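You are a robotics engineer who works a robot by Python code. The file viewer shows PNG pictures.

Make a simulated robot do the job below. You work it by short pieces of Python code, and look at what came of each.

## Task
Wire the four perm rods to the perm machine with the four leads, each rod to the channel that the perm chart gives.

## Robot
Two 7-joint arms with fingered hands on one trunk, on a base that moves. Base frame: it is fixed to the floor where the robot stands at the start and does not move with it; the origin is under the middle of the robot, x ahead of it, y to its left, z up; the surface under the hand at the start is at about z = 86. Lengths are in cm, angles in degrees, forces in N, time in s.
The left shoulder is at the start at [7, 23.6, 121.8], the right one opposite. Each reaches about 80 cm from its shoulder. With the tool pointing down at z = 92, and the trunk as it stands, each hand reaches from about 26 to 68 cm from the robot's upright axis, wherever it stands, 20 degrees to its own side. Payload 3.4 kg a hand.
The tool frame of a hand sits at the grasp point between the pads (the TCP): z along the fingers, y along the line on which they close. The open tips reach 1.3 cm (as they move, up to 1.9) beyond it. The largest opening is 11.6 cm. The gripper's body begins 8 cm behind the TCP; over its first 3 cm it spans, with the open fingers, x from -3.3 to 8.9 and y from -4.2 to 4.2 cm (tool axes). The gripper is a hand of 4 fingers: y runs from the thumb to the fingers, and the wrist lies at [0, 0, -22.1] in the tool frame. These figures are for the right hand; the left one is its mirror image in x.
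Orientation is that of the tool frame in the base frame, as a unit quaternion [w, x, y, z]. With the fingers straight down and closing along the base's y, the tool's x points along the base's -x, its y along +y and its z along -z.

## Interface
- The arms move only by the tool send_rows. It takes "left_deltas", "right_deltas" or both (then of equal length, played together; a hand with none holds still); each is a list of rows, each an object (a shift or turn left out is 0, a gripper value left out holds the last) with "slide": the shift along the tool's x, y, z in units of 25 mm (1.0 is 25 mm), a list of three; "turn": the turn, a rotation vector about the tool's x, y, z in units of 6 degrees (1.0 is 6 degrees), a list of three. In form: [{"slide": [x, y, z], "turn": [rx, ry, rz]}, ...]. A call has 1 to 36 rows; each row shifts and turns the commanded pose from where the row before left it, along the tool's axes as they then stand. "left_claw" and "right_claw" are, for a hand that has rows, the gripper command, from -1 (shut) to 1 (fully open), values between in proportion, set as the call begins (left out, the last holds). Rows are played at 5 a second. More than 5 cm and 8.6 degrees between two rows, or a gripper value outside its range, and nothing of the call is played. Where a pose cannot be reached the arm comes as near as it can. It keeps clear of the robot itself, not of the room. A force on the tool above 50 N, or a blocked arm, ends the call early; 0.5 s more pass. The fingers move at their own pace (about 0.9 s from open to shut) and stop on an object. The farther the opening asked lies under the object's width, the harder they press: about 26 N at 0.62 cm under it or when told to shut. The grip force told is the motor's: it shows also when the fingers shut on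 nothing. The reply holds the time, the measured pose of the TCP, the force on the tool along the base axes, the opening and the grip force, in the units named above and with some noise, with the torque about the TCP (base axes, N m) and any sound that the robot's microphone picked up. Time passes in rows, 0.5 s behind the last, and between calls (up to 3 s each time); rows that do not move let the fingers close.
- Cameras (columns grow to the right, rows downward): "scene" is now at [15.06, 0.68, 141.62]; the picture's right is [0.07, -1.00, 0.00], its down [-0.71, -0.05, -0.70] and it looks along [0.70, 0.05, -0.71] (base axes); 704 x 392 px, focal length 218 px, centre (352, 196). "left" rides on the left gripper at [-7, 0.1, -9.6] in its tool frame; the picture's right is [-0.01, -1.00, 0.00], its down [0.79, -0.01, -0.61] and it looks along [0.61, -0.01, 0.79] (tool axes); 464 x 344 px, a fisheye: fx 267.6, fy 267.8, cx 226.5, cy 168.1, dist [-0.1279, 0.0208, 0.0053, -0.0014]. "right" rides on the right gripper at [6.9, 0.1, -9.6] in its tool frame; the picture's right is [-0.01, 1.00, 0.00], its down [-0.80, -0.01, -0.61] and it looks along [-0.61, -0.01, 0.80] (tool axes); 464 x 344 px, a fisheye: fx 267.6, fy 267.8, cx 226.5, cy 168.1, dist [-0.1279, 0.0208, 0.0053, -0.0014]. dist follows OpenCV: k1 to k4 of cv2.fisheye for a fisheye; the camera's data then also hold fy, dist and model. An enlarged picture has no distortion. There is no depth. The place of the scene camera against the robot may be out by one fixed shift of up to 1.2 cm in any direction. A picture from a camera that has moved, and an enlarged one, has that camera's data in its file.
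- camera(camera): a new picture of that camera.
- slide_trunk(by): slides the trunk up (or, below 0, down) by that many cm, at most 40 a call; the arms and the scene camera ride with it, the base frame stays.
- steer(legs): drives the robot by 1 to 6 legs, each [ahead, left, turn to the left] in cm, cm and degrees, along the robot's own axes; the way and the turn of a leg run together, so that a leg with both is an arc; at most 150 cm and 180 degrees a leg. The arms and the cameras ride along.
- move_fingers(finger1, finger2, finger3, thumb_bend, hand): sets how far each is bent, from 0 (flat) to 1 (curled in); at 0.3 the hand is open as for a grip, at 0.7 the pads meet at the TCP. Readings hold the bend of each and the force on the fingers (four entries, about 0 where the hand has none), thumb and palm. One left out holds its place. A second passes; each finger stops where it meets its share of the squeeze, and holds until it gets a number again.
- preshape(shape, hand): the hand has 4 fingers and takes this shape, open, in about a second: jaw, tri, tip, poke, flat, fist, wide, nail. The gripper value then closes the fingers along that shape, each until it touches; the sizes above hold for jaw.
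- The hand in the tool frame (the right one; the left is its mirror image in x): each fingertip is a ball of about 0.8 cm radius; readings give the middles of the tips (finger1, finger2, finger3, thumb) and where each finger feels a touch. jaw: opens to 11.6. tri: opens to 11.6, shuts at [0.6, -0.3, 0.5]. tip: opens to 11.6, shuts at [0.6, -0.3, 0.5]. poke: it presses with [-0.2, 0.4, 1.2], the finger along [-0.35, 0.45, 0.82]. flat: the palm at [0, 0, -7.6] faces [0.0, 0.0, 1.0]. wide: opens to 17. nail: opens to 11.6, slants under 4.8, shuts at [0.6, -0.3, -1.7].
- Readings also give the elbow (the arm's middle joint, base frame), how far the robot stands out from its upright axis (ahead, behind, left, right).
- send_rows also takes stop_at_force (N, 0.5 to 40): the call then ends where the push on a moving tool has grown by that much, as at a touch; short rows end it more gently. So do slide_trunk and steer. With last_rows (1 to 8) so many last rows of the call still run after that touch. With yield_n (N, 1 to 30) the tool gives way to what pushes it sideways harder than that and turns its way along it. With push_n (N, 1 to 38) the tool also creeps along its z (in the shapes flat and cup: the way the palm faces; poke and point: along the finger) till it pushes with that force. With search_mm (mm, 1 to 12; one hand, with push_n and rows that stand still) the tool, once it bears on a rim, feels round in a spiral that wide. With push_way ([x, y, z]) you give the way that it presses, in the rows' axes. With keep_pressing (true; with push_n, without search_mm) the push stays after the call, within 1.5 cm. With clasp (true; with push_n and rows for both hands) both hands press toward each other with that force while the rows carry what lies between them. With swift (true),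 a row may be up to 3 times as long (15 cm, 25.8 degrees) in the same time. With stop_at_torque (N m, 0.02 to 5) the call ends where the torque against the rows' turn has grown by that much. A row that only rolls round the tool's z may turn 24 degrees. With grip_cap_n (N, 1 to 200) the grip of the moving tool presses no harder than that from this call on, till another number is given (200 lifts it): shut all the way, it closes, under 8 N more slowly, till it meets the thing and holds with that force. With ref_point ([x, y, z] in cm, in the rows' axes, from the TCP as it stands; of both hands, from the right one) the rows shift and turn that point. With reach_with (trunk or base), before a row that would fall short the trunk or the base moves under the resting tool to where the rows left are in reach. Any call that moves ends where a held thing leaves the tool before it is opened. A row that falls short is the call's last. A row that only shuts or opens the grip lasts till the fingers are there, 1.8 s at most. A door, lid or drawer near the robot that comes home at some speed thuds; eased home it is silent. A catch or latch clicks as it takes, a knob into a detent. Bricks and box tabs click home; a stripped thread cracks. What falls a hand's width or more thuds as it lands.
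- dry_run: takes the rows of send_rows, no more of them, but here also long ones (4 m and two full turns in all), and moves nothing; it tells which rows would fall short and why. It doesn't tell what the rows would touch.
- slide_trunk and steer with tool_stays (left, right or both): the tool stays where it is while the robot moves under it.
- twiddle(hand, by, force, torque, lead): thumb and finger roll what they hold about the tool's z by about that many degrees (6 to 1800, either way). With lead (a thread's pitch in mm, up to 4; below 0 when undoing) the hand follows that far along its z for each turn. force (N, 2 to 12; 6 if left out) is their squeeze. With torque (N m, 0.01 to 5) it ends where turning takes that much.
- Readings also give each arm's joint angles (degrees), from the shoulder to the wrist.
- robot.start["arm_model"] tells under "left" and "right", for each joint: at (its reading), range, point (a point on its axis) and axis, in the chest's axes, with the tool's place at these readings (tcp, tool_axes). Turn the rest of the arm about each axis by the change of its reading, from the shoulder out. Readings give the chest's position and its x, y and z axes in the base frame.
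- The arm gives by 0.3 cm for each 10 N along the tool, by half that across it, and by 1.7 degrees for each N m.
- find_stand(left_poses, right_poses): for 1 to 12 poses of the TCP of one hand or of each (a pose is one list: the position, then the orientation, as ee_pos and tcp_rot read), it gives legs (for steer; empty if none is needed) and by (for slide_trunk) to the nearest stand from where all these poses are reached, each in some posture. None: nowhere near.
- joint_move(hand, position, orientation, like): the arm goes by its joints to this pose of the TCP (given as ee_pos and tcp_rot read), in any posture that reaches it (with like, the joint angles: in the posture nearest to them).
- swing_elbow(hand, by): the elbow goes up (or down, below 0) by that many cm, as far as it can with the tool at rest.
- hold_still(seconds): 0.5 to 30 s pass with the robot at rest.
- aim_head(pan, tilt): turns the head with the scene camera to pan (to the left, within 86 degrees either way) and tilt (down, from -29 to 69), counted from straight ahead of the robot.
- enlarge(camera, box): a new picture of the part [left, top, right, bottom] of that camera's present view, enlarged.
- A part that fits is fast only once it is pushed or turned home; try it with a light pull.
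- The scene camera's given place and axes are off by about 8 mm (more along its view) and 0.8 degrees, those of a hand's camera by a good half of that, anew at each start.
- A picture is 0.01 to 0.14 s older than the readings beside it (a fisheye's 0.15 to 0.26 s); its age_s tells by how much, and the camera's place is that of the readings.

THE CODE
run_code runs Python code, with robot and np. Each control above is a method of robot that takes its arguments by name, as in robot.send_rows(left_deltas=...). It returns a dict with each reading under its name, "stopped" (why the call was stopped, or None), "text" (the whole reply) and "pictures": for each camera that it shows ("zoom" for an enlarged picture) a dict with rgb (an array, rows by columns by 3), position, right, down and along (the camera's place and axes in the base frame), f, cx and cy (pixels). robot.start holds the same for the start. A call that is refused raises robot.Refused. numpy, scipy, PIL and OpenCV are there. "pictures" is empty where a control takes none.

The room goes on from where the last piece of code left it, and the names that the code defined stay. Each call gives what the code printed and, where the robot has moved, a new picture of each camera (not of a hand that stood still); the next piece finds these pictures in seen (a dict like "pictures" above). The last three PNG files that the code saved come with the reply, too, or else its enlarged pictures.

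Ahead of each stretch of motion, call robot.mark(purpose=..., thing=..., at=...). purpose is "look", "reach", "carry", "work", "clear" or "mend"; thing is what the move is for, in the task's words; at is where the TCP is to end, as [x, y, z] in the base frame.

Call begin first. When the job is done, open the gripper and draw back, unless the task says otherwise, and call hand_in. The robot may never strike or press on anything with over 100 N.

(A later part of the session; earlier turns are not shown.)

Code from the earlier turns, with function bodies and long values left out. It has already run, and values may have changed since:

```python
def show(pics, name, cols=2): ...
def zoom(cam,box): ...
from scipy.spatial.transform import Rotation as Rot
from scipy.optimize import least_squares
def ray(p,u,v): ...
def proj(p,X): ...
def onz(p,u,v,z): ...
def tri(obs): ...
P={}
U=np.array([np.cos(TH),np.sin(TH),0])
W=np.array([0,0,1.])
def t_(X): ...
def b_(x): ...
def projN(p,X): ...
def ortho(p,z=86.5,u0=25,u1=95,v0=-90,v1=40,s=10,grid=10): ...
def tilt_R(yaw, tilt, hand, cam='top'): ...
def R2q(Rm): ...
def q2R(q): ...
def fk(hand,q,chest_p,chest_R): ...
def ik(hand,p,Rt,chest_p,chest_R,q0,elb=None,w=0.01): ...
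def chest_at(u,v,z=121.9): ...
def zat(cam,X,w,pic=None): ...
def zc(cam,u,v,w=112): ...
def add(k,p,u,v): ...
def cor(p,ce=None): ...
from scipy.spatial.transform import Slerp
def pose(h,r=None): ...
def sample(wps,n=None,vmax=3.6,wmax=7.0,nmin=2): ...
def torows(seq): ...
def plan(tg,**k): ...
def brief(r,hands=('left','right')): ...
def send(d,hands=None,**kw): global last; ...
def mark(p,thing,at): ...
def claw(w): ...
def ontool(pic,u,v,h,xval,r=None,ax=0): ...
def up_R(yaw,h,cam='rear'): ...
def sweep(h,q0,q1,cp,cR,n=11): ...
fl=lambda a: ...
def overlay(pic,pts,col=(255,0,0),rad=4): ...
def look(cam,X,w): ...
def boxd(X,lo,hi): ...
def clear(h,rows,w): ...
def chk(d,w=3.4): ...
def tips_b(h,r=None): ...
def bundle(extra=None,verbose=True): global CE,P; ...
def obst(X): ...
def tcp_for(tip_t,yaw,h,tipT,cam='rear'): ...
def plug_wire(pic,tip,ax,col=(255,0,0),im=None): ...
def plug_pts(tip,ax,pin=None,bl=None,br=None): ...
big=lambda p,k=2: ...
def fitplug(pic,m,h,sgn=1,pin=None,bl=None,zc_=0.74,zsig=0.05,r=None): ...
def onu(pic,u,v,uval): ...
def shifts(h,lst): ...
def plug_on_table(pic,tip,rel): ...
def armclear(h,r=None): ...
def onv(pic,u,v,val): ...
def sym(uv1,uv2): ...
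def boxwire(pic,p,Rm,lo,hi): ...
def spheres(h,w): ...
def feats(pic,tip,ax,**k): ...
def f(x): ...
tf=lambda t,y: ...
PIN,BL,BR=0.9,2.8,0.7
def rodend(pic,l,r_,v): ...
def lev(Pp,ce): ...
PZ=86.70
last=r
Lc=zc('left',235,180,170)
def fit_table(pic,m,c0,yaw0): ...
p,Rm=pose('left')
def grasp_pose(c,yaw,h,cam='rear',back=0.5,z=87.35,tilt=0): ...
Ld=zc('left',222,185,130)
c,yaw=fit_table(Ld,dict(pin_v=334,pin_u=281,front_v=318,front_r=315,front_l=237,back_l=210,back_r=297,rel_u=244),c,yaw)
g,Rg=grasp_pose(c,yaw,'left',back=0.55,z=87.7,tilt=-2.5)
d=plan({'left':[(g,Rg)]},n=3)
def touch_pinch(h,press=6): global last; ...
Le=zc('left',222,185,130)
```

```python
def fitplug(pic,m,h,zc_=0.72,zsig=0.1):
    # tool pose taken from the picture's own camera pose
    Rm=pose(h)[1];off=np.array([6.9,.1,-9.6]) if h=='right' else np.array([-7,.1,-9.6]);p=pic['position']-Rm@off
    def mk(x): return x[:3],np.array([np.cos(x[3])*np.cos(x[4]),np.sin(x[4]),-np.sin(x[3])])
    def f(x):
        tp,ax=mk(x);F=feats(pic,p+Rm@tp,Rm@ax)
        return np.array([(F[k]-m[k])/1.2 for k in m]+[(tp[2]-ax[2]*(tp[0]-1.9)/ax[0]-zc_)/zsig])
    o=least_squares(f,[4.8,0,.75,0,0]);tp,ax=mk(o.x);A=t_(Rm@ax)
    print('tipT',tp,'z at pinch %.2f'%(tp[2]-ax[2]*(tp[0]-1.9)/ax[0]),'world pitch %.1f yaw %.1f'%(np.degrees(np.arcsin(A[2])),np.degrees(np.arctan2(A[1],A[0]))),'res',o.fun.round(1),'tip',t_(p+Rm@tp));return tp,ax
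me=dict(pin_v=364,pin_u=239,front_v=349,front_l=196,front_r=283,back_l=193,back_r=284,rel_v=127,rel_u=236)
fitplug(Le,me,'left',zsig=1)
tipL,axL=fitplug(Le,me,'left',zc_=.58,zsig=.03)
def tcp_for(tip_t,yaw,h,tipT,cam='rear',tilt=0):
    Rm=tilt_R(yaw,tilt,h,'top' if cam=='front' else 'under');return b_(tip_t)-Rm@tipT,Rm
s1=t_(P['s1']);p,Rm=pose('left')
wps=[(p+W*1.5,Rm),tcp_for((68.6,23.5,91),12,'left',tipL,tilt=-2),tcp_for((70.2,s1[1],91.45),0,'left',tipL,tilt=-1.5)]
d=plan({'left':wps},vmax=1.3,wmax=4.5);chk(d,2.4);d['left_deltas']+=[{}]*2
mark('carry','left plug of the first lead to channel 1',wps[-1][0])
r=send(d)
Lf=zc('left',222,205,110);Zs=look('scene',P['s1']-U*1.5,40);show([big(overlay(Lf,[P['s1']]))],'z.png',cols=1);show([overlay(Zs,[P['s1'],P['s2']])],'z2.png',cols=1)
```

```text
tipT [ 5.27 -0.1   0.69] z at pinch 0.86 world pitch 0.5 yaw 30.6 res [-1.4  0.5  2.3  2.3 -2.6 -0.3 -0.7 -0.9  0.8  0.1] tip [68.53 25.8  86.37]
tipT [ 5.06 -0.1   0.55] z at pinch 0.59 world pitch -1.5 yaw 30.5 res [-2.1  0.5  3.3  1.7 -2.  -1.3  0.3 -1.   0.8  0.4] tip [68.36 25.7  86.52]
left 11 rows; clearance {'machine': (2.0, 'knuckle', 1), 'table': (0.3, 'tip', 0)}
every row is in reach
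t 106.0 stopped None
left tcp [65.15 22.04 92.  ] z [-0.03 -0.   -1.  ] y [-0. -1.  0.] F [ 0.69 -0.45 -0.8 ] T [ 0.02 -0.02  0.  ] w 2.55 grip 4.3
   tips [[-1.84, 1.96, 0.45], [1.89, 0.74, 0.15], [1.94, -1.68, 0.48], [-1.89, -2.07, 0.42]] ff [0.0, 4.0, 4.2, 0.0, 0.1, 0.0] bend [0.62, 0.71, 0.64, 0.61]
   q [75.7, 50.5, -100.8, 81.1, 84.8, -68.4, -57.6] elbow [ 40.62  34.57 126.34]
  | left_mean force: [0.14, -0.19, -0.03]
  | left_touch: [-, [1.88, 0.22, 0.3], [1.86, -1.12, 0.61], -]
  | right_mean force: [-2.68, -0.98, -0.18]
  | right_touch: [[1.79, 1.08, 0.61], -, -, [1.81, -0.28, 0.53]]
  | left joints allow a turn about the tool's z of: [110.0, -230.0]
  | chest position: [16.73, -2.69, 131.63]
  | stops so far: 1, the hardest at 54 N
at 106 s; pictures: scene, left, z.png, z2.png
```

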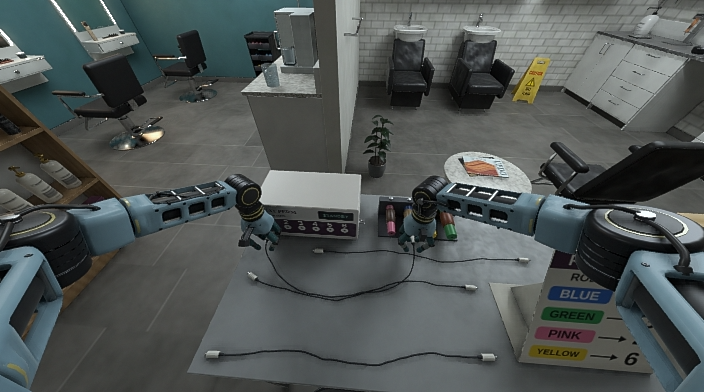

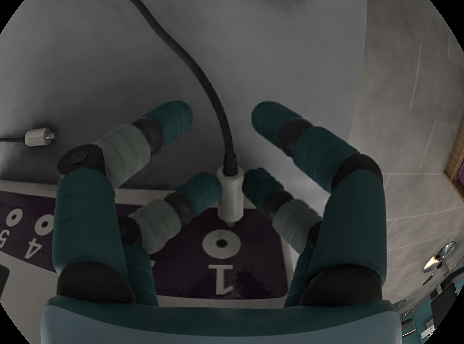

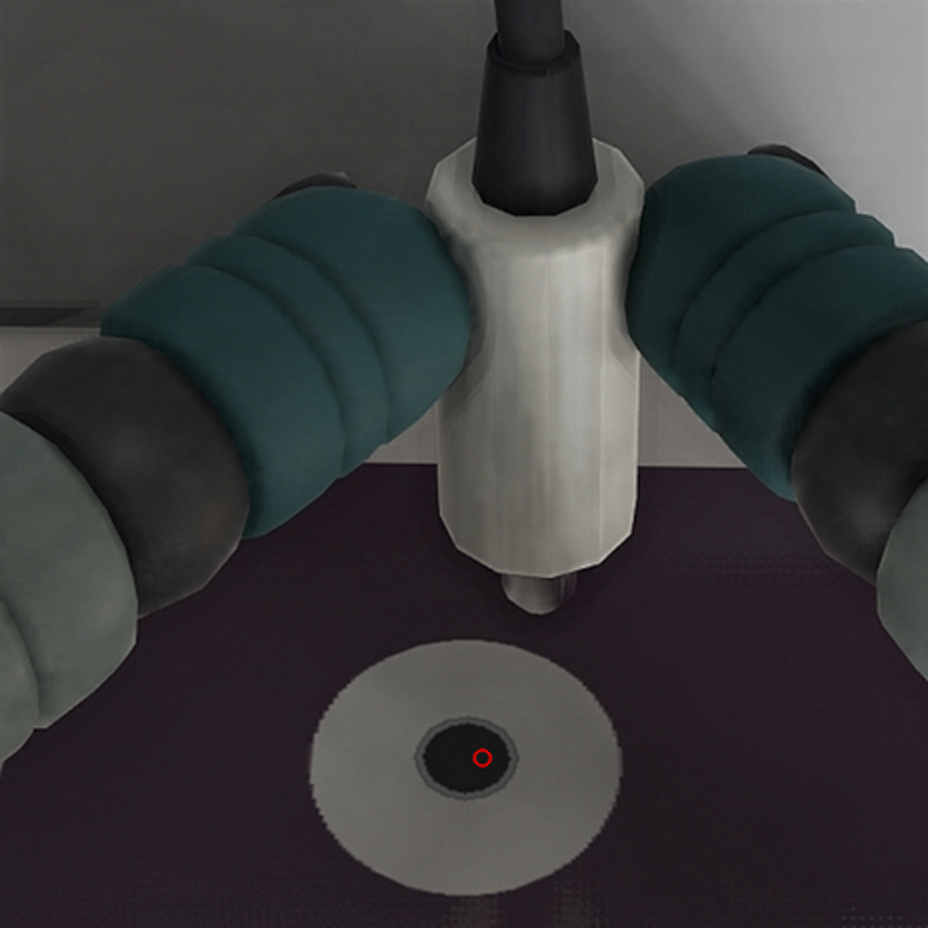

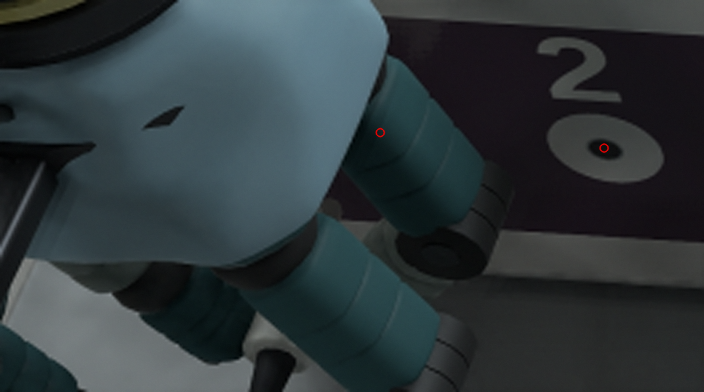

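```python
r=robot.move_fingers(finger2=0.85,finger3=0.85,hand='left');last=r;brief(r,['left'])
Lg=zc('left',222,205,110);show([big(Lg)],'z.png',cols=1)
mf=dict(pin_v=614/2,pin_u=539/2,front_v=578/2,front_l=438/2,front_r=637/2,back_l=425/2,back_r=644/2,rel_u=533/2)
fitplug(Lf,mf,'left',zc_=.6,zsig=.07)
print('hole',onu(Lf,466/2,759/2,71.8))
```

```text
t 106.9 stopped None
left tcp [65.15 22.04 92.  ] z [-0.03 -0.   -1.  ] y [-0. -1.  0.] F [-0.21  0.6  -1.  ] T [-0.04  0.   -0.02] w 2.55 grip 7.6
   tips [[-1.84, 1.96, 0.45], [1.95, 0.61, 0.01], [1.94, -1.68, 0.48], [-1.89, -2.07, 0.42]] ff [0.1, 7.2, 7.5, 0.1, 0.0, 0.1] bend [0.62, 0.72, 0.64, 0.61]
   q [75.7, 50.6, -100.8, 81.2, 84.7, -68.3, -57.5] elbow [ 40.62  34.57 126.34]
  | left_mean force: [-0.17, -0.4, -0.15]
  | left_touch: [-, [1.91, 0.23, 0.31], [1.81, -1.22, 0.56], -]
  | right_mean force: [-2.16, -0.55, 0.24]
  | right_touch: [[1.82, 1.04, 0.62], -, -, [1.8, -0.29, 0.56]]
  | chest position: [16.73, -2.69, 131.63]
  | stops so far: 1, the hardest at 54 N
tipT [ 4.79 -0.49  0.25] z at pinch 0.61 world pitch 5.6 yaw 1.4 res [ 0.  -0.3  0.   0.2  0.1 -0.1  0.3 -0.2  0.1] tip [69.88 22.48 91.72]
hole [71.8  21.95 91.57]
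at 107 s; pictures: scene, z.png
```

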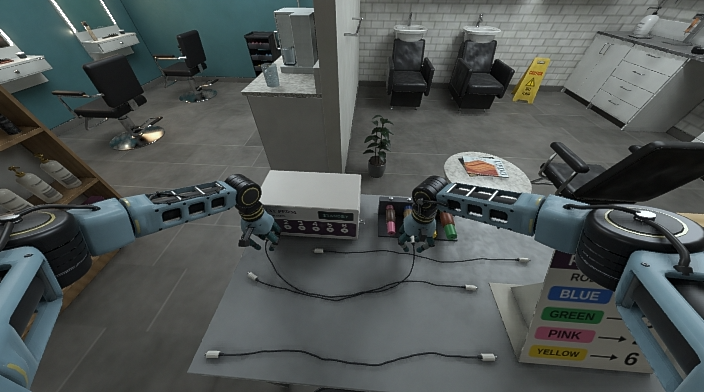

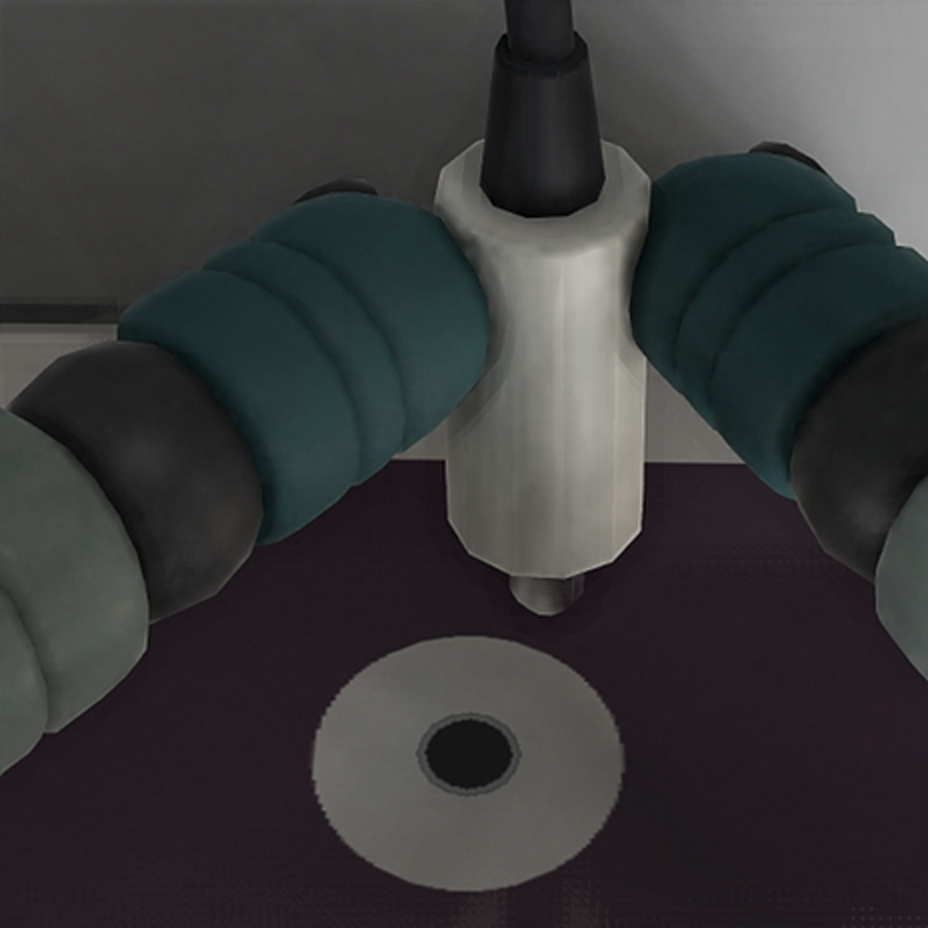

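```python
mg=dict(pin_v=617/2,pin_u=547/2,front_v=579/2,front_l=446/2,front_r=645/2,back_l=433/2,back_r=652/2,rel_u=541/2)
tp,ax=fitplug(Lg,mg,'left',zc_=.58,zsig=.05)
Rm=pose('left')[1];tipw=t_(Lg['position']+Rm@(tp-np.array([-7,.1,-9.6])));hole=onu(Lg,469/2,755/2,71.8);print(tipw,hole);e=hole-tipw
mark('work','left plug of the first lead into channel 1',pose('left')[0]+b_(e)+U*.9)
rows=shifts('left',[(.3,e[1]*.4,e[2]*.4),(.6,e[1]*.45,e[2]*.45),(.4,e[1]*.15,e[2]*.15),(.2,0,0)]+[(.11,0,0)]*10)
r=send({'left_deltas':rows},stop_at_force=2.2)
Lh=zc('left',222,205,110);show([big(Lh)],'z.png',cols=1)
```

```text
tipT [ 4.77 -0.56  0.19] z at pinch 0.59 world pitch 6.3 yaw 1.5 res [-0.  -0.3  0.   0.   0.3 -0.2  0.4 -0.2  0.2] tip [69.84 22.54 91.77]
[69.84 22.54 91.77] [71.8  21.98 91.52]
t 109.5 stopped stopped in row 10 (left hand): the force on the tool changed by as much as was asked; the commanded pose now lies on the row's line, as far along as the tool got
left tcp [66.97 21.46 91.72] z [-0.03 -0.   -1.  ] y [-0. -1.  0.] F [-0.44 -0.06 -0.5 ] T [ 0.01 -0.    0.  ] w 2.55 grip 7.0
   tips [[-1.84, 1.96, 0.45], [1.95, 0.61, 0.01], [1.94, -1.68, 0.48], [-1.89, -2.07, 0.42]] ff [0.0, 7.0, 7.2, 0.1, 0.0, 0.1] bend [0.62, 0.72, 0.64, 0.61]
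   q [75.1, 46.3, -99.7, 74.8, 85.8, -68.9, -59.8] elbow [ 41.67  32.9  125.77]
  | left_touch: [-, [1.87, 0.17, 0.27], [1.85, -1.24, 0.47], -]
  | right_touch: [[1.74, 1.12, 0.61], -, -, [1.86, -0.33, 0.6]]
  | left joints allow a turn about the tool's z of: [110.0, -230.0]
  | chest position: [16.72, -2.7, 131.63]
  | stops so far: 1, the hardest at 54 N
  | stopped in row 10 (left hand): the force on the tool changed by as much as was asked; the commanded pose now lies on the row's line, as far along as the tool got
at 110 s; pictures: scene, left, z.png
```

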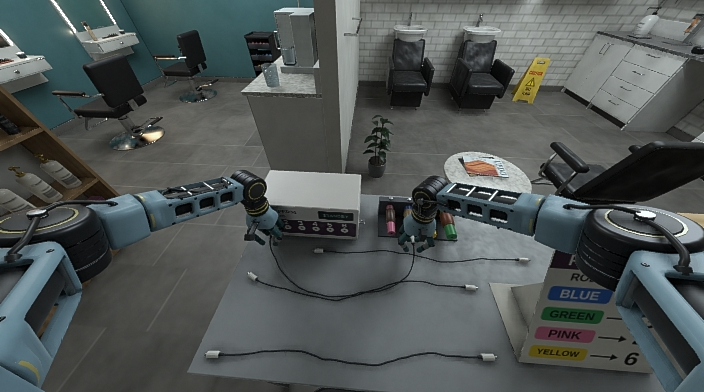

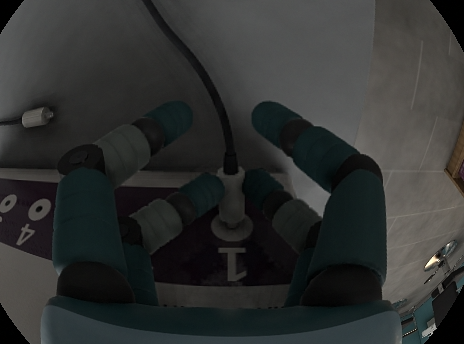

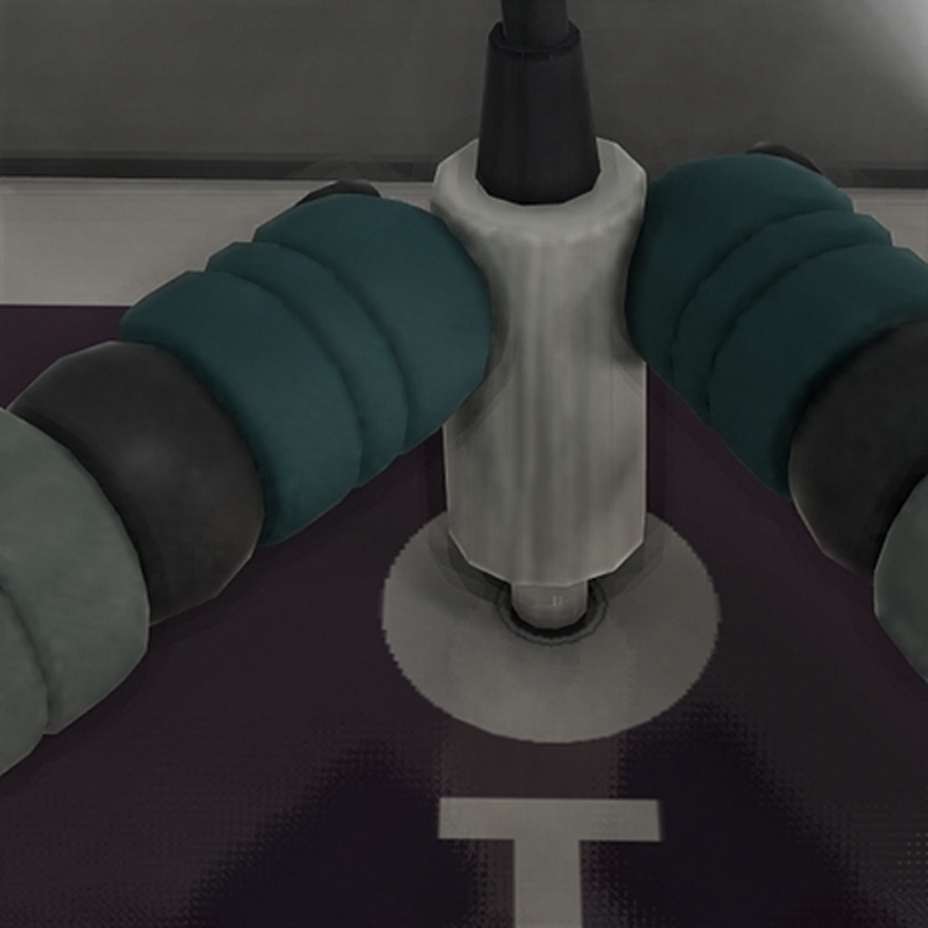

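```python
mh=dict(pin_v=630/2,pin_u=550/2,front_v=587/2,front_l=447/2,front_r=647/2,back_l=430/2,back_r=647/2,rel_u=534/2)
for zc0 in (.45,.55,.7): fitplug(Lh,mh,'left',zc_=zc0,zsig=.03)
print('hole',onu(Lh,551/2,605/2,71.8),onu(Lh,551/2,605/2,71.6))
print('ring dia',np.linalg.norm(onu(Lh,383/2,608/2,71.8)-onu(Lh,720/2,612/2,71.8)),np.linalg.norm(onu(Lg,312/2,760/2,71.8)-onu(Lg,625/2,765/2,71.8)),'hole dia',np.linalg.norm(onu(Lg,426/2,755/2,71.8)-onu(Lg,512/2,755/2,71.8)))
```

```text
tipT [ 4.67 -0.59 -0.01] z at pinch 0.46 world pitch 8.1 yaw 2.2 res [-0.  -0.3  0.1 -0.3  0.7 -1.1  1.1 -0.1  0.4] tip [71.78 22.17 91.61]
tipT [ 4.75 -0.59  0.06] z at pinch 0.56 world pitch 8.4 yaw 2.2 res [-0.  -0.3  0.1  0.   0.3 -0.7  0.7 -0.   0.2] tip [71.86 22.17 91.54]
tipT [ 4.87 -0.6   0.16] z at pinch 0.70 world pitch 8.7 yaw 2.2 res [ 0.1 -0.3 -0.1  0.5 -0.1 -0.1  0.1 -0.  -0. ] tip [71.98 22.18 91.44]
hole [71.8  22.18 91.42] [71.6  22.18 91.6 ]
ring dia 2.4213075709909573 2.456165378012732 hole dia 0.6770466963215312
at 110 s; pictures: none, as the robot has not moved
```

```python
r=send({'left_deltas':[{}]+shifts('left',[(0,.02,.075)]*6)+[{}]*2},push_n=3.5,push_way=[1,0,0])
Li=zc('left',222,205,110);show([big(Li)],'z.png',cols=1)
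```

```text
t 111.5 stopped None
left tcp [67.06 21.69 92.15] z [-0.03 -0.   -1.  ] y [-0. -1.  0.] F [-2.57 -0.69 -1.1 ] T [-0.02  0.07 -0.01] w 2.55 grip 6.8
   tips [[-1.84, 1.96, 0.45], [1.95, 0.61, 0.01], [1.94, -1.68, 0.48], [-1.89, -2.07, 0.42]] ff [0.0, 7.0, 6.8, 0.1, 0.1, 0.0] bend [0.62, 0.72, 0.64, 0.61]
   q [75.4, 46.4, -99.5, 74.7, 86.0, -69.4, -60.1] elbow [ 41.82  33.42 126.06]
  | left_mean force: [-2.57, -1.28, -0.36]
  | left_touch: [-, [1.9, 0.13, 0.25], [1.93, -1.22, 0.52], -]
  | right_mean force: [-1.22, -0.16, 0.03]
  | right_touch: [[1.82, 1.16, 0.59], -, -, [1.87, -0.31, 0.61]]
  | left joints allow a turn about the tool's z of: [110.0, -230.0]
  | chest position: [16.69, -2.71, 131.63]
  | stops so far: 1, the hardest at 54 N
at 112 s; pictures: scene, left, z.png
```

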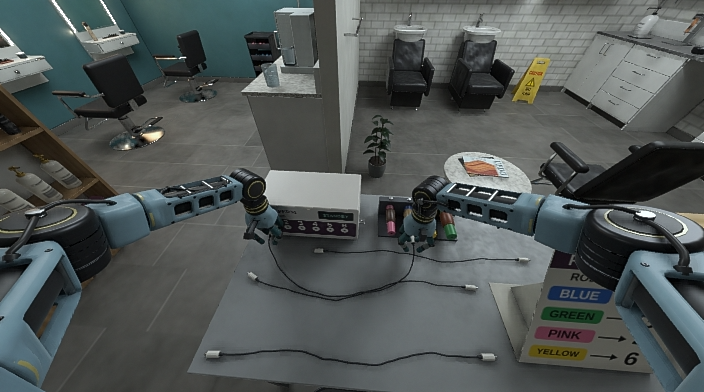

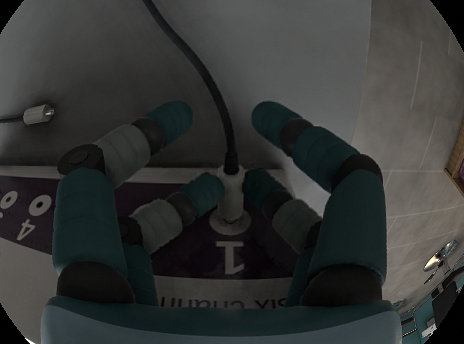

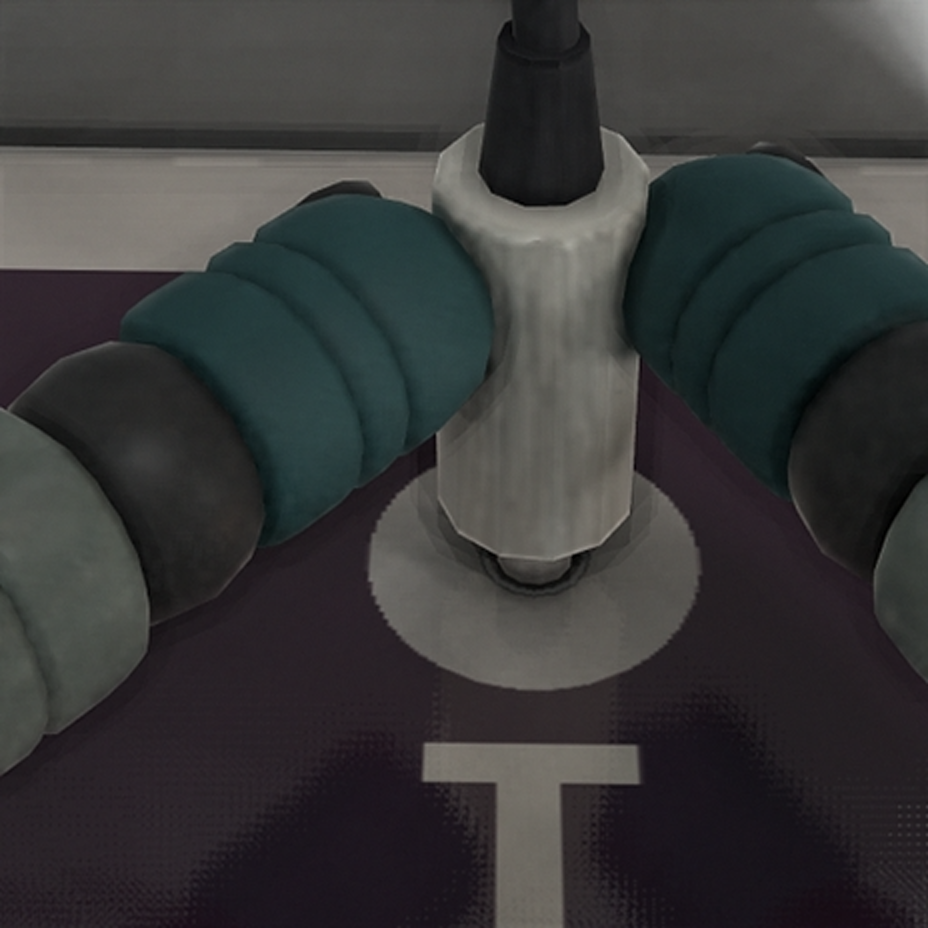

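```python
mi=dict(front_v=559/2,front_l=438/2,front_r=634/2,back_l=433/2,back_r=650/2,rel_u=544/2,rel_v=15/2,back_v=112/2)
fitplug(Li,mi,'left',zc_=.55,zsig=.03)
r=send({'left_deltas':shifts('left',[(.2,-.02,0),(.17,-.02,0),(.15,0,0)])},stop_at_force=12)
Lj=zc('left',222,205,110);show([Li,Lj],'z.png')
```

```text
tipT [ 4.75 -0.51  0.55] z at pinch 0.57 world pitch -1.3 yaw 0.3 res [ 0.8 -0.3  0.2 -1.   1.3 -0.2  0.7 -1.3  0.6] tip [71.93 21.98 91.43]
t 113.0 stopped stopped in row 3 (left hand): the held thing left the tool; the commanded pose is now the measured one
left tcp [67.77 21.67 92.21] z [-0.03 -0.   -1.  ] y [-0. -1.  0.] F [0.29 0.22 0.5 ] T [0.03 0.04 0.  ] w 2.55 grip 0.2
   tips [[-1.84, 1.96, 0.45], [1.91, 0.18, -0.33], [1.95, -0.99, 0.22], [-1.89, -2.07, 0.42]] ff [0.0, 0.0, 0.1, 0.1, 0.0, 0.0] bend [0.62, 0.75, 0.69, 0.61]
   q [75.4, 45.3, -99.1, 72.8, 86.4, -69.7, -61.0] elbow [ 42.07  32.88 125.95]
  | right_touch: [[1.86, 1.05, 0.64], -, -, [1.99, -0.3, 0.54]]
  | left joints allow a turn about the tool's z of: [110.0, -230.0]
  | chest position: [16.75, -2.68, 131.63]
  | stops so far: 1, the hardest at 54 N
  | stopped in row 3 (left hand): the held thing left the tool; the commanded pose is now the measured one
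at 113 s; pictures: scene, left, z.png
```

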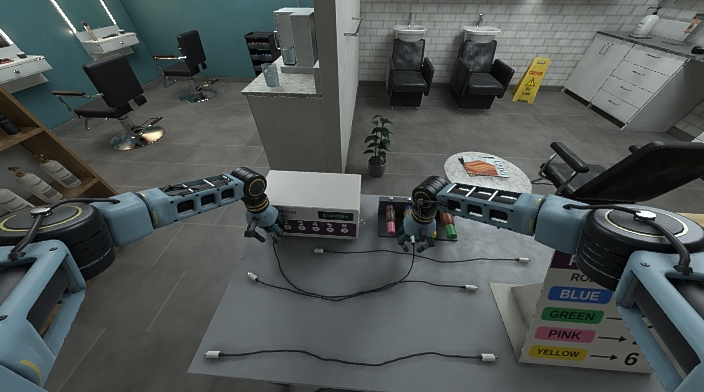

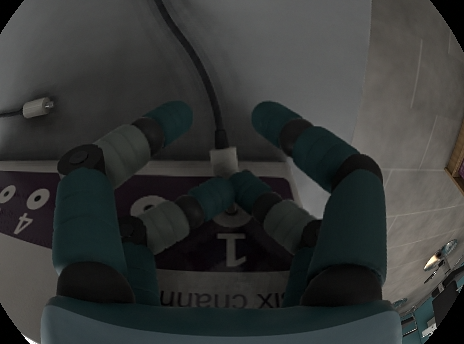

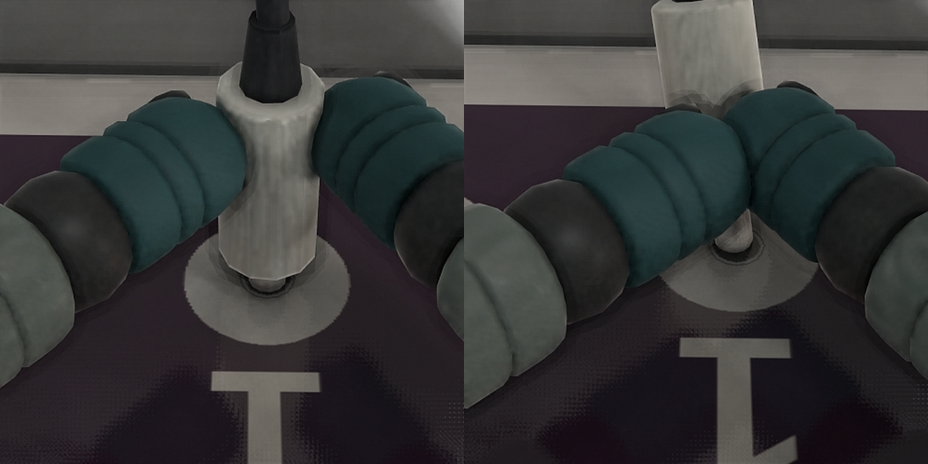

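```python
c=robot.camera(camera='left')['pictures']['left']
Lk=zc('left',222,175,150);Zs=look('scene',P['s1']-U*3-W*2,60)
show([c,Lk,Zs],'z.png',cols=2)
```

```text
at 113 s; pictures: z.png
```

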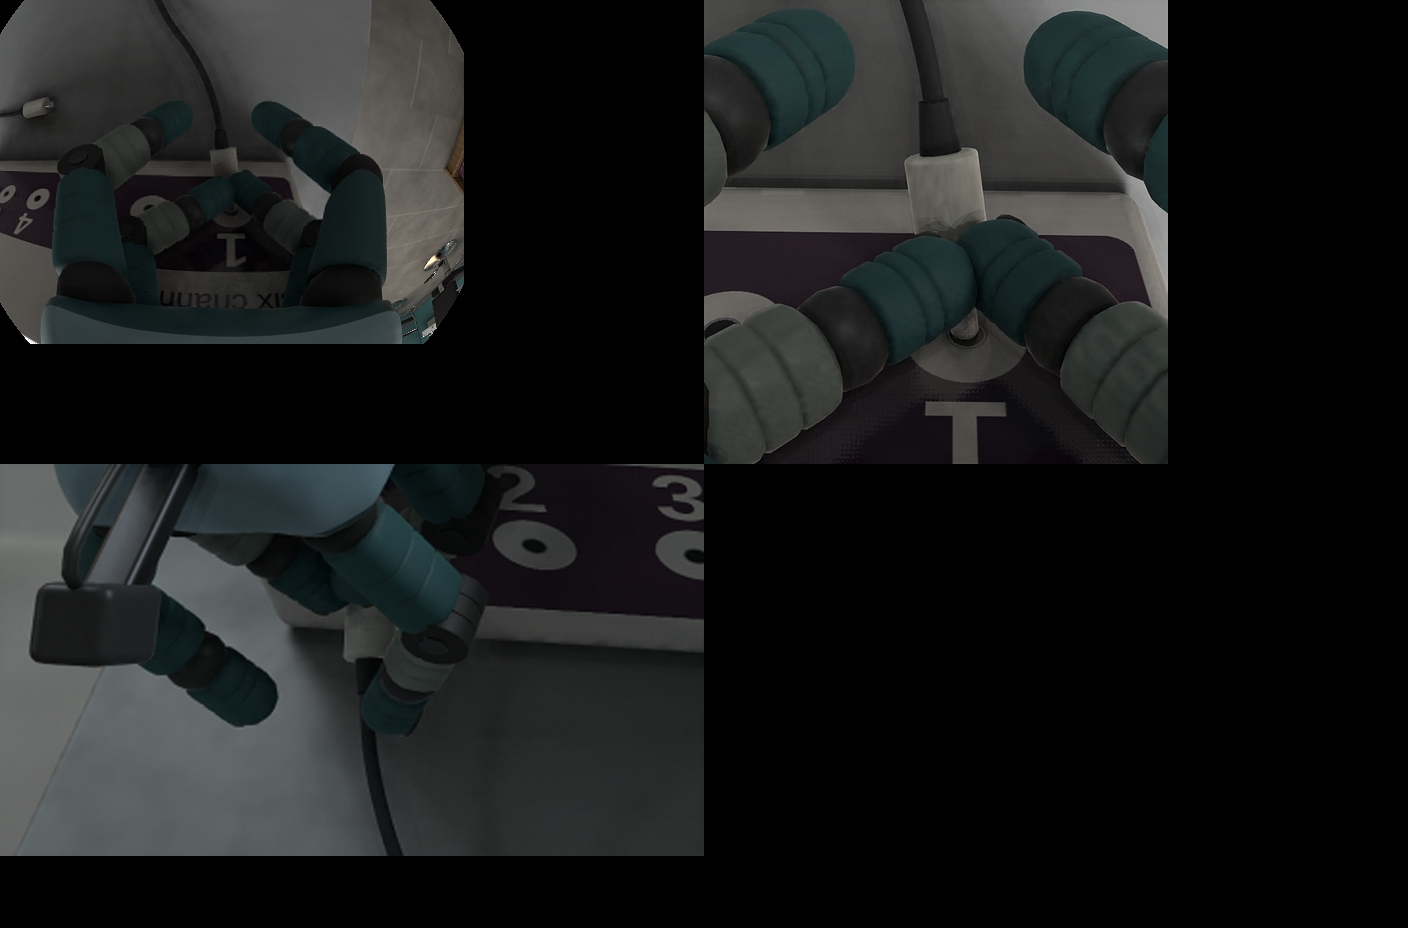

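```python
def fitlean(pic,m,tip_t,pitch0,extra=()):
    def mk(x): return b_(np.array(tip_t)+x[2:5]),b_((np.cos(x[0])*np.cos(x[1]),np.cos(x[0])*np.sin(x[1]),np.sin(x[0])))
    def f(x):
        tp,ax=mk(x);F=feats(pic,tp,ax);r=[(F[k]-m[k])/1.5 for k in m]+list(x[2:5]/np.array([.12,.2,.12]))
        for q,s_,u,v in extra: r+=list((proj(cor(q),tp-ax*s_)-(u,v))/4)
        return np.array(r)
    o=least_squares(f,[np.radians(pitch0),0,0,0,0]);tp,ax=mk(o.x)
    print('pitch %.1f yaw %.1f'%tuple(np.degrees(o.x[:2])),'tip',t_(tp),'res',o.fun.round(1));return t_(tp),t_(ax)
ml=dict(pin_v=341,pin_u=966-704,back_l=904-704,back_r=979-704,back_v=147,rel_v=99,rel_u=933-704)
tp,ax=fitlean(Lk,ml,(71.85,22.05,91.52),40,extra=[(Zs,4.7,364,693-464)])
print('rear face',tp-ax*3.7,'relief mid',tp-ax*4.25,'hole',onu(Lk,966-704,336,71.8))
show([plug_wire(Lk,b_(tp),b_(ax)),plug_wire(Zs,b_(tp),b_(ax))],'z.png')
```

```text
pitch 24.0 yaw 8.9 tip [71.81 22.16 91.48] res [-0.1  0.1 -0.  -0.5  0.5 -0.1  0.3 -0.3  0.5 -0.3 -0.6  0.8]
rear face [68.47 21.63 89.97] relief mid [67.98 21.55 89.75] hole [71.8  22.14 91.38]
at 113 s; pictures: z.png
```

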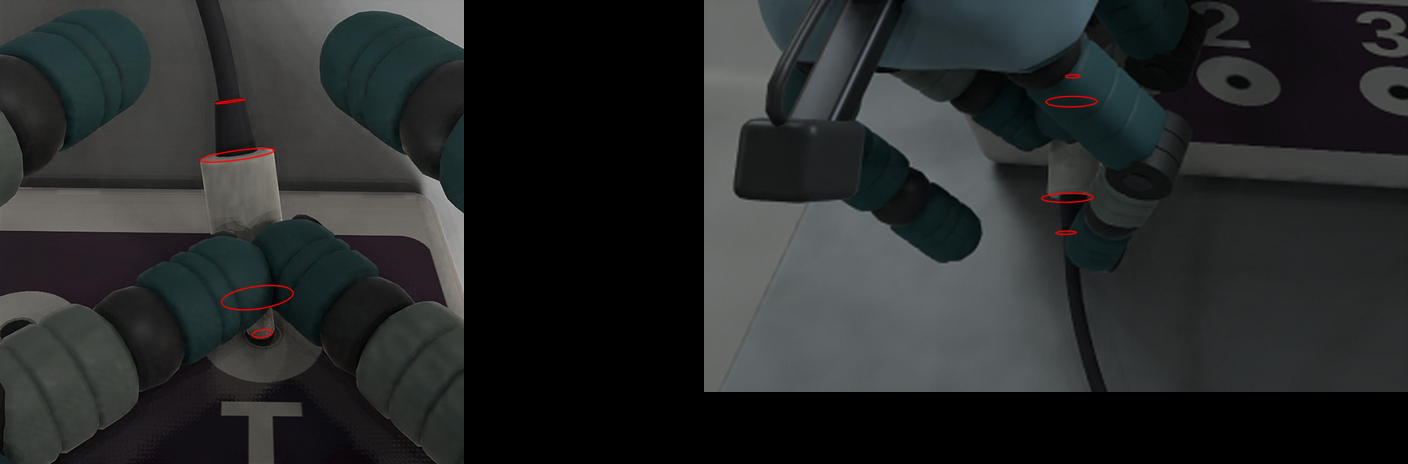

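```python
Rg=tilt_R(8.9,20,'left','under');pin_pt=b_(tp-ax*4.42);g=pin_pt-Rg@np.array([1.92,0,0.38]);print(t_(g))
p,Rm=pose('left')
d=plan({'left':[(g,Rg)]},vmax=.8,wmax=3.5);chk(d,2.6);d['left_deltas']=[{}]*2+d['left_deltas']+[{}]
mark('mend','leaning plug at channel 1',g)
r=send(d,left_claw=claw(2.5))
Ll=zc('left',222,195,130);show([big(overlay(Ll,list(tips_b('left'))+[pin_pt]))],'z.png',cols=1)
```

```text
[65.91 21.23 89.38]
left 9 rows; clearance {'machine': (0.4, 'body', 0), 'table': (1.5, 'tip', 8)}
every row is in reach
t 115.6 stopped None
left tcp [65.76 21.21 89.43] z [ 0.34  0.05 -0.94] y [ 0.15 -0.99  0.  ] F [ 0.24 -1.14 -0.1 ] T [-0.03  0.   -0.01] w 2.52 grip 0.1
   tips [[-1.84, 1.96, 0.45], [1.97, 2.1, 0.51], [1.93, -1.94, 0.5], [-1.89, -2.07, 0.42]] ff [0.1, 0.0, 0.1, 0.0, 0.0, 0.0] bend [0.62, 0.61, 0.62, 0.61]
   q [69.7, 57.3, -102.8, 97.3, 53.1, -52.1, -24.3] elbow [ 37.22  36.8  124.68]
  | right_touch: [[1.82, 1.05, 0.64], -, -, [1.89, -0.31, 0.61]]
  | left joints allow a turn about the tool's z of: [160.0, -210.0]
  | chest position: [16.7, -2.7, 131.63]
  | stops so far: 1, the hardest at 54 N
at 116 s; pictures: scene, left, z.png
```

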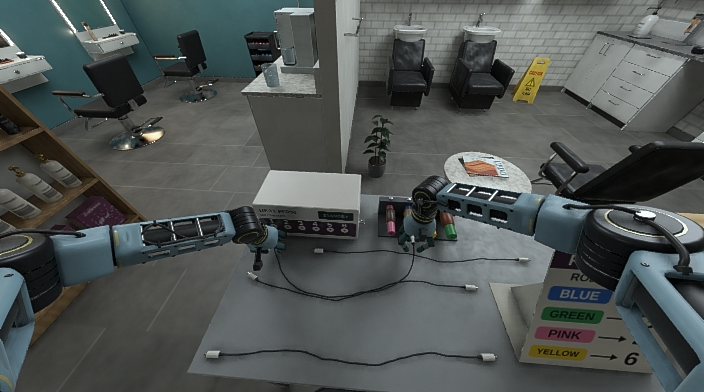

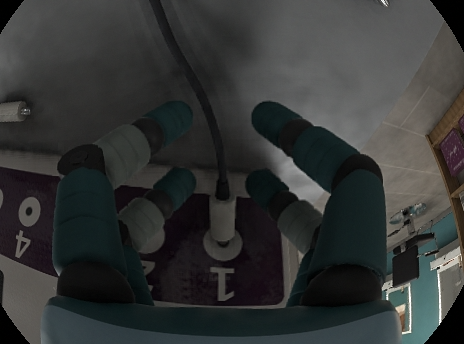

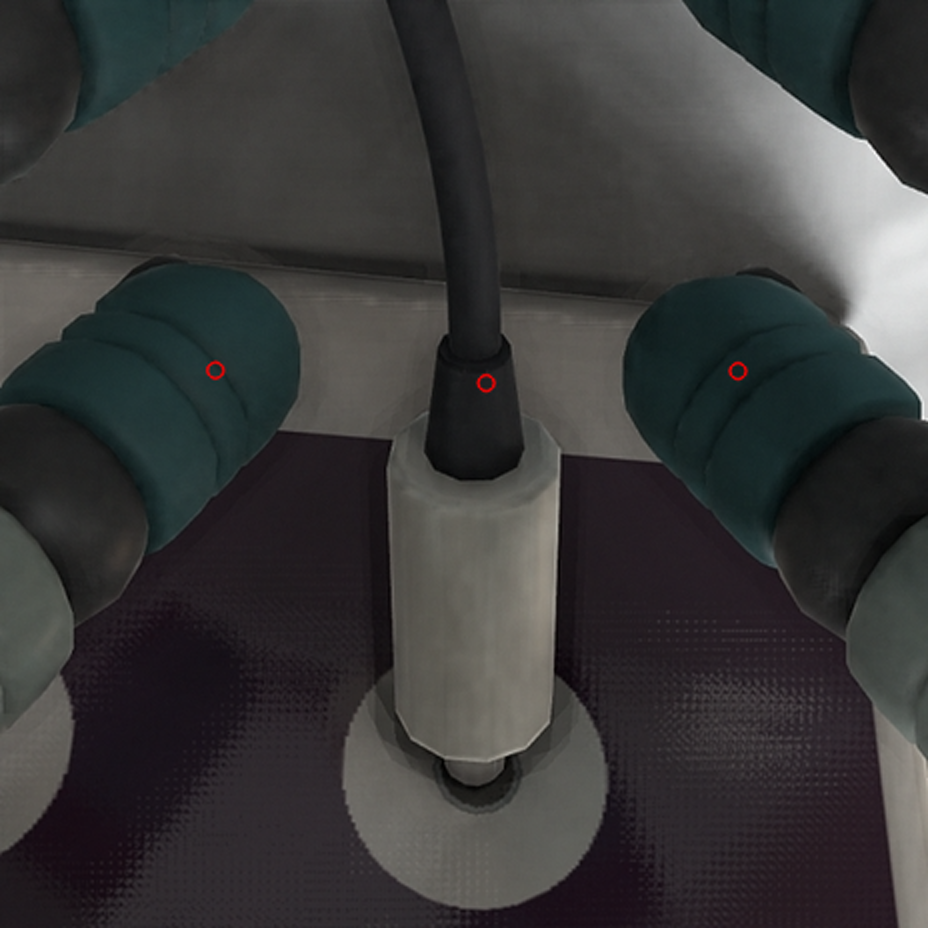

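```python
m2=dict(pin_v=787/2,pin_u=475/2,front_v=762/2,front_l=394/2,front_r=555/2,back_l=386/2,back_r=562/2,rel_u=475/2,rel_v=330/2)
tp,ax=fitlean(Ll,m2,(71.8,22.1,91.45),24,extra=[(Lk,4.7,933-704,101)])
Rm=pose('left')[1];pc=Ll['position']-Rm@np.array([-7,.1,-9.6])
rf=Rm.T@(b_(tp-ax*3.7)-pc);print('rear face in tool',rf,'axis in tool',Rm.T@b_(ax))
mv=np.array([rf[0]-0.72-1.92,rf[1]-0.0,rf[2]+0.05-0.42]);print(mv)
```

```text
pitch 26.0 yaw 9.0 tip [71.82 22.08 91.56] res [-1.  -0.2  1.1  0.5 -0.4  0.5  0.1 -0.2 -0.4  0.2 -0.1  0.9 -0.8  0.5]
rear face in tool [ 2.72 -0.04  0.42] axis in tool [ 0.99 -0.   -0.11]
[ 0.08 -0.04  0.05]
at 116 s; pictures: none, as the robot has not moved
```

```python
r=robot.send_rows(left_deltas=[{'slide':[0.12/2.5,-0.07/2.5,0.04/2.5]}]);last=r
r=robot.move_fingers(finger2=0.74,finger3=0.74,hand='left');last=r;brief(r,['left'])
Lm=zc('left',222,195,130);show([big(overlay(Lm,list(tips_b('left'))))],'z.png',cols=1)
```

```text
t 117.0 stopped None
left tcp [66.08 21.21 89.29] z [ 0.34  0.05 -0.94] y [ 0.15 -0.99  0.  ] F [-1.08 -0.37 -0.5 ] T [-0.03  0.01 -0.02] w 2.59 grip 4.9
   tips [[-1.84, 1.96, 0.45], [1.92, 0.88, 0.23], [1.92, -0.9, 0.34], [-1.89, -2.07, 0.42]] ff [0.1, 5.7, 5.5, 0.0, 0.0, 0.1] bend [0.62, 0.7, 0.7, 0.61]
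   q [69.8, 57.1, -102.7, 96.8, 53.5, -51.9, -24.8] elbow [ 37.54  36.67 125.28]
  | left_mean force: [-0.01, 0.09, 0.06]
  | left_touch: [-, [1.89, 0.27, 0.44], [1.89, -0.24, 0.3], -]
  | right_mean force: [-2.02, -0.9, 0.0]
  | right_touch: [[1.74, 1.13, 0.6], -, -, [1.93, -0.34, 0.58]]
  | chest position: [16.71, -2.7, 131.63]
  | stops so far: 1, the hardest at 54 N
at 117 s; pictures: scene, z.png
```

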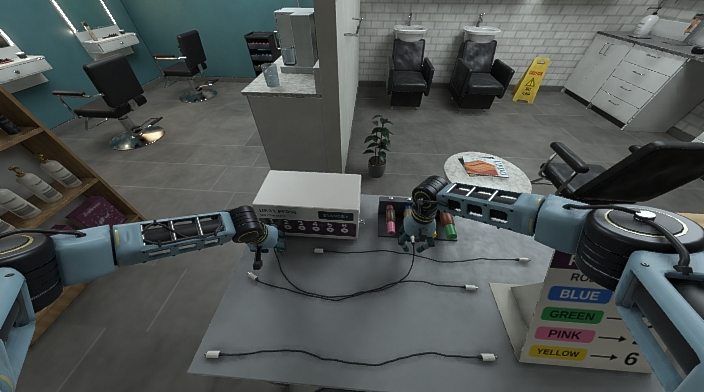

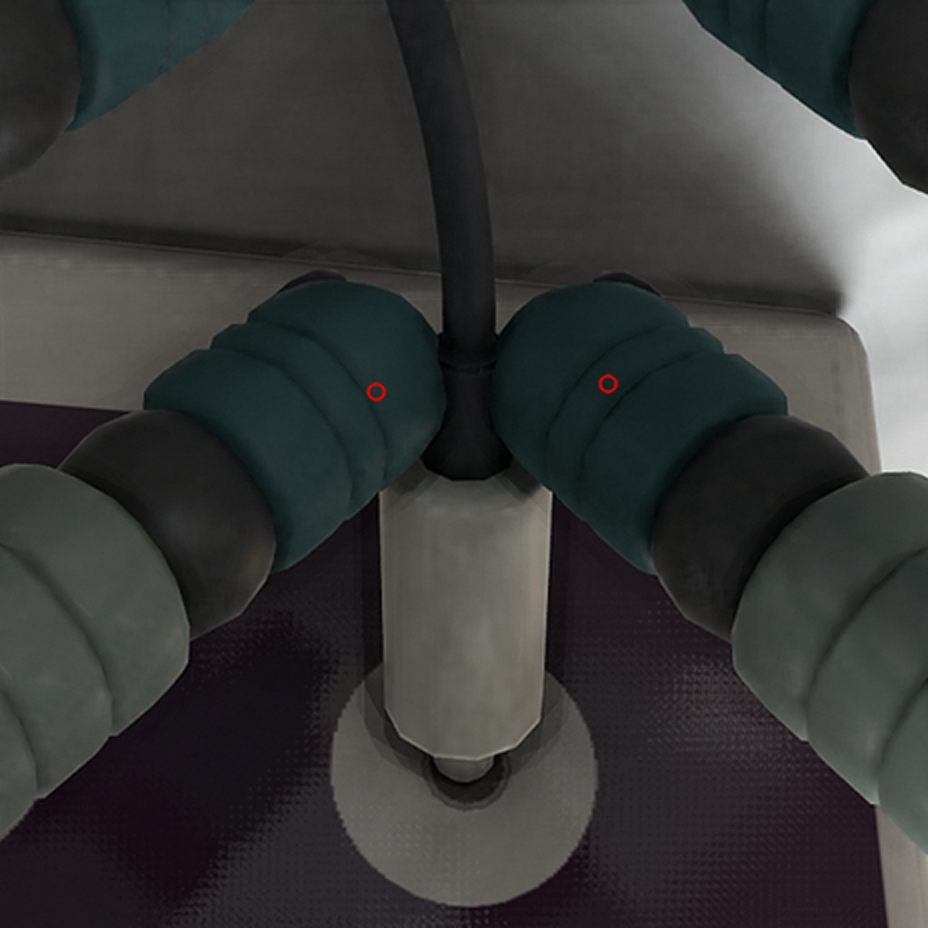

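```python
Rm=pose('left')[1];R1_=tilt_R(-0.5,-5.5,'left','under')
rv=np.degrees(Rot.from_matrix(Rm.T@R1_).as_rotvec());print(rv)
wgt=np.array([.4,.8,1,1,1,1,1,1,.8,.4]);wgt/=wgt.sum()
rows=[{}]+[{'turn':fl(rv*w/6)} for w in wgt]+[{}]
mark('work','left plug of the first lead into channel 1',P['s1']-U*5.5+W*.4)
r=send({'left_deltas':rows},ref_point=[6.28,0,-0.03],push_n=2.5,push_way=[1,0,-0.1])
Ln=zc('left',222,195,130);show([big(Ln)],'z.png',cols=1)
```

```text
[ -0.98 -25.23   9.37]
t 119.6 stopped None
left tcp [65.57 22.08 92.12] z [-0.09  0.   -1.  ] y [-0.01 -1.   -0.  ] F [-0.76 -0.05 -0.8 ] T [-0.01  0.    0.  ] w 2.59 grip 5.4
   tips [[-1.84, 1.96, 0.45], [1.92, 0.88, 0.23], [1.92, -0.9, 0.34], [-1.89, -2.07, 0.42]] ff [0.0, 5.6, 5.3, 0.0, 0.0, 0.0] bend [0.62, 0.7, 0.7, 0.61]
   q [74.5, 47.3, -98.1, 75.1, 87.0, -72.8, -61.4] elbow [ 41.4   33.69 125.51]
  | left_touch: [-, [1.84, 0.3, 0.38], [1.83, -0.3, 0.43], -]
  | right_touch: [[1.8, 1.11, 0.6], -, -, [1.93, -0.39, 0.66]]
  | left joints allow a turn about the tool's z of: [110.0, -230.0]
  | chest position: [16.75, -2.69, 131.63]
  | stops so far: 1, the hardest at 54 N
at 120 s; pictures: scene, left, z.png
```

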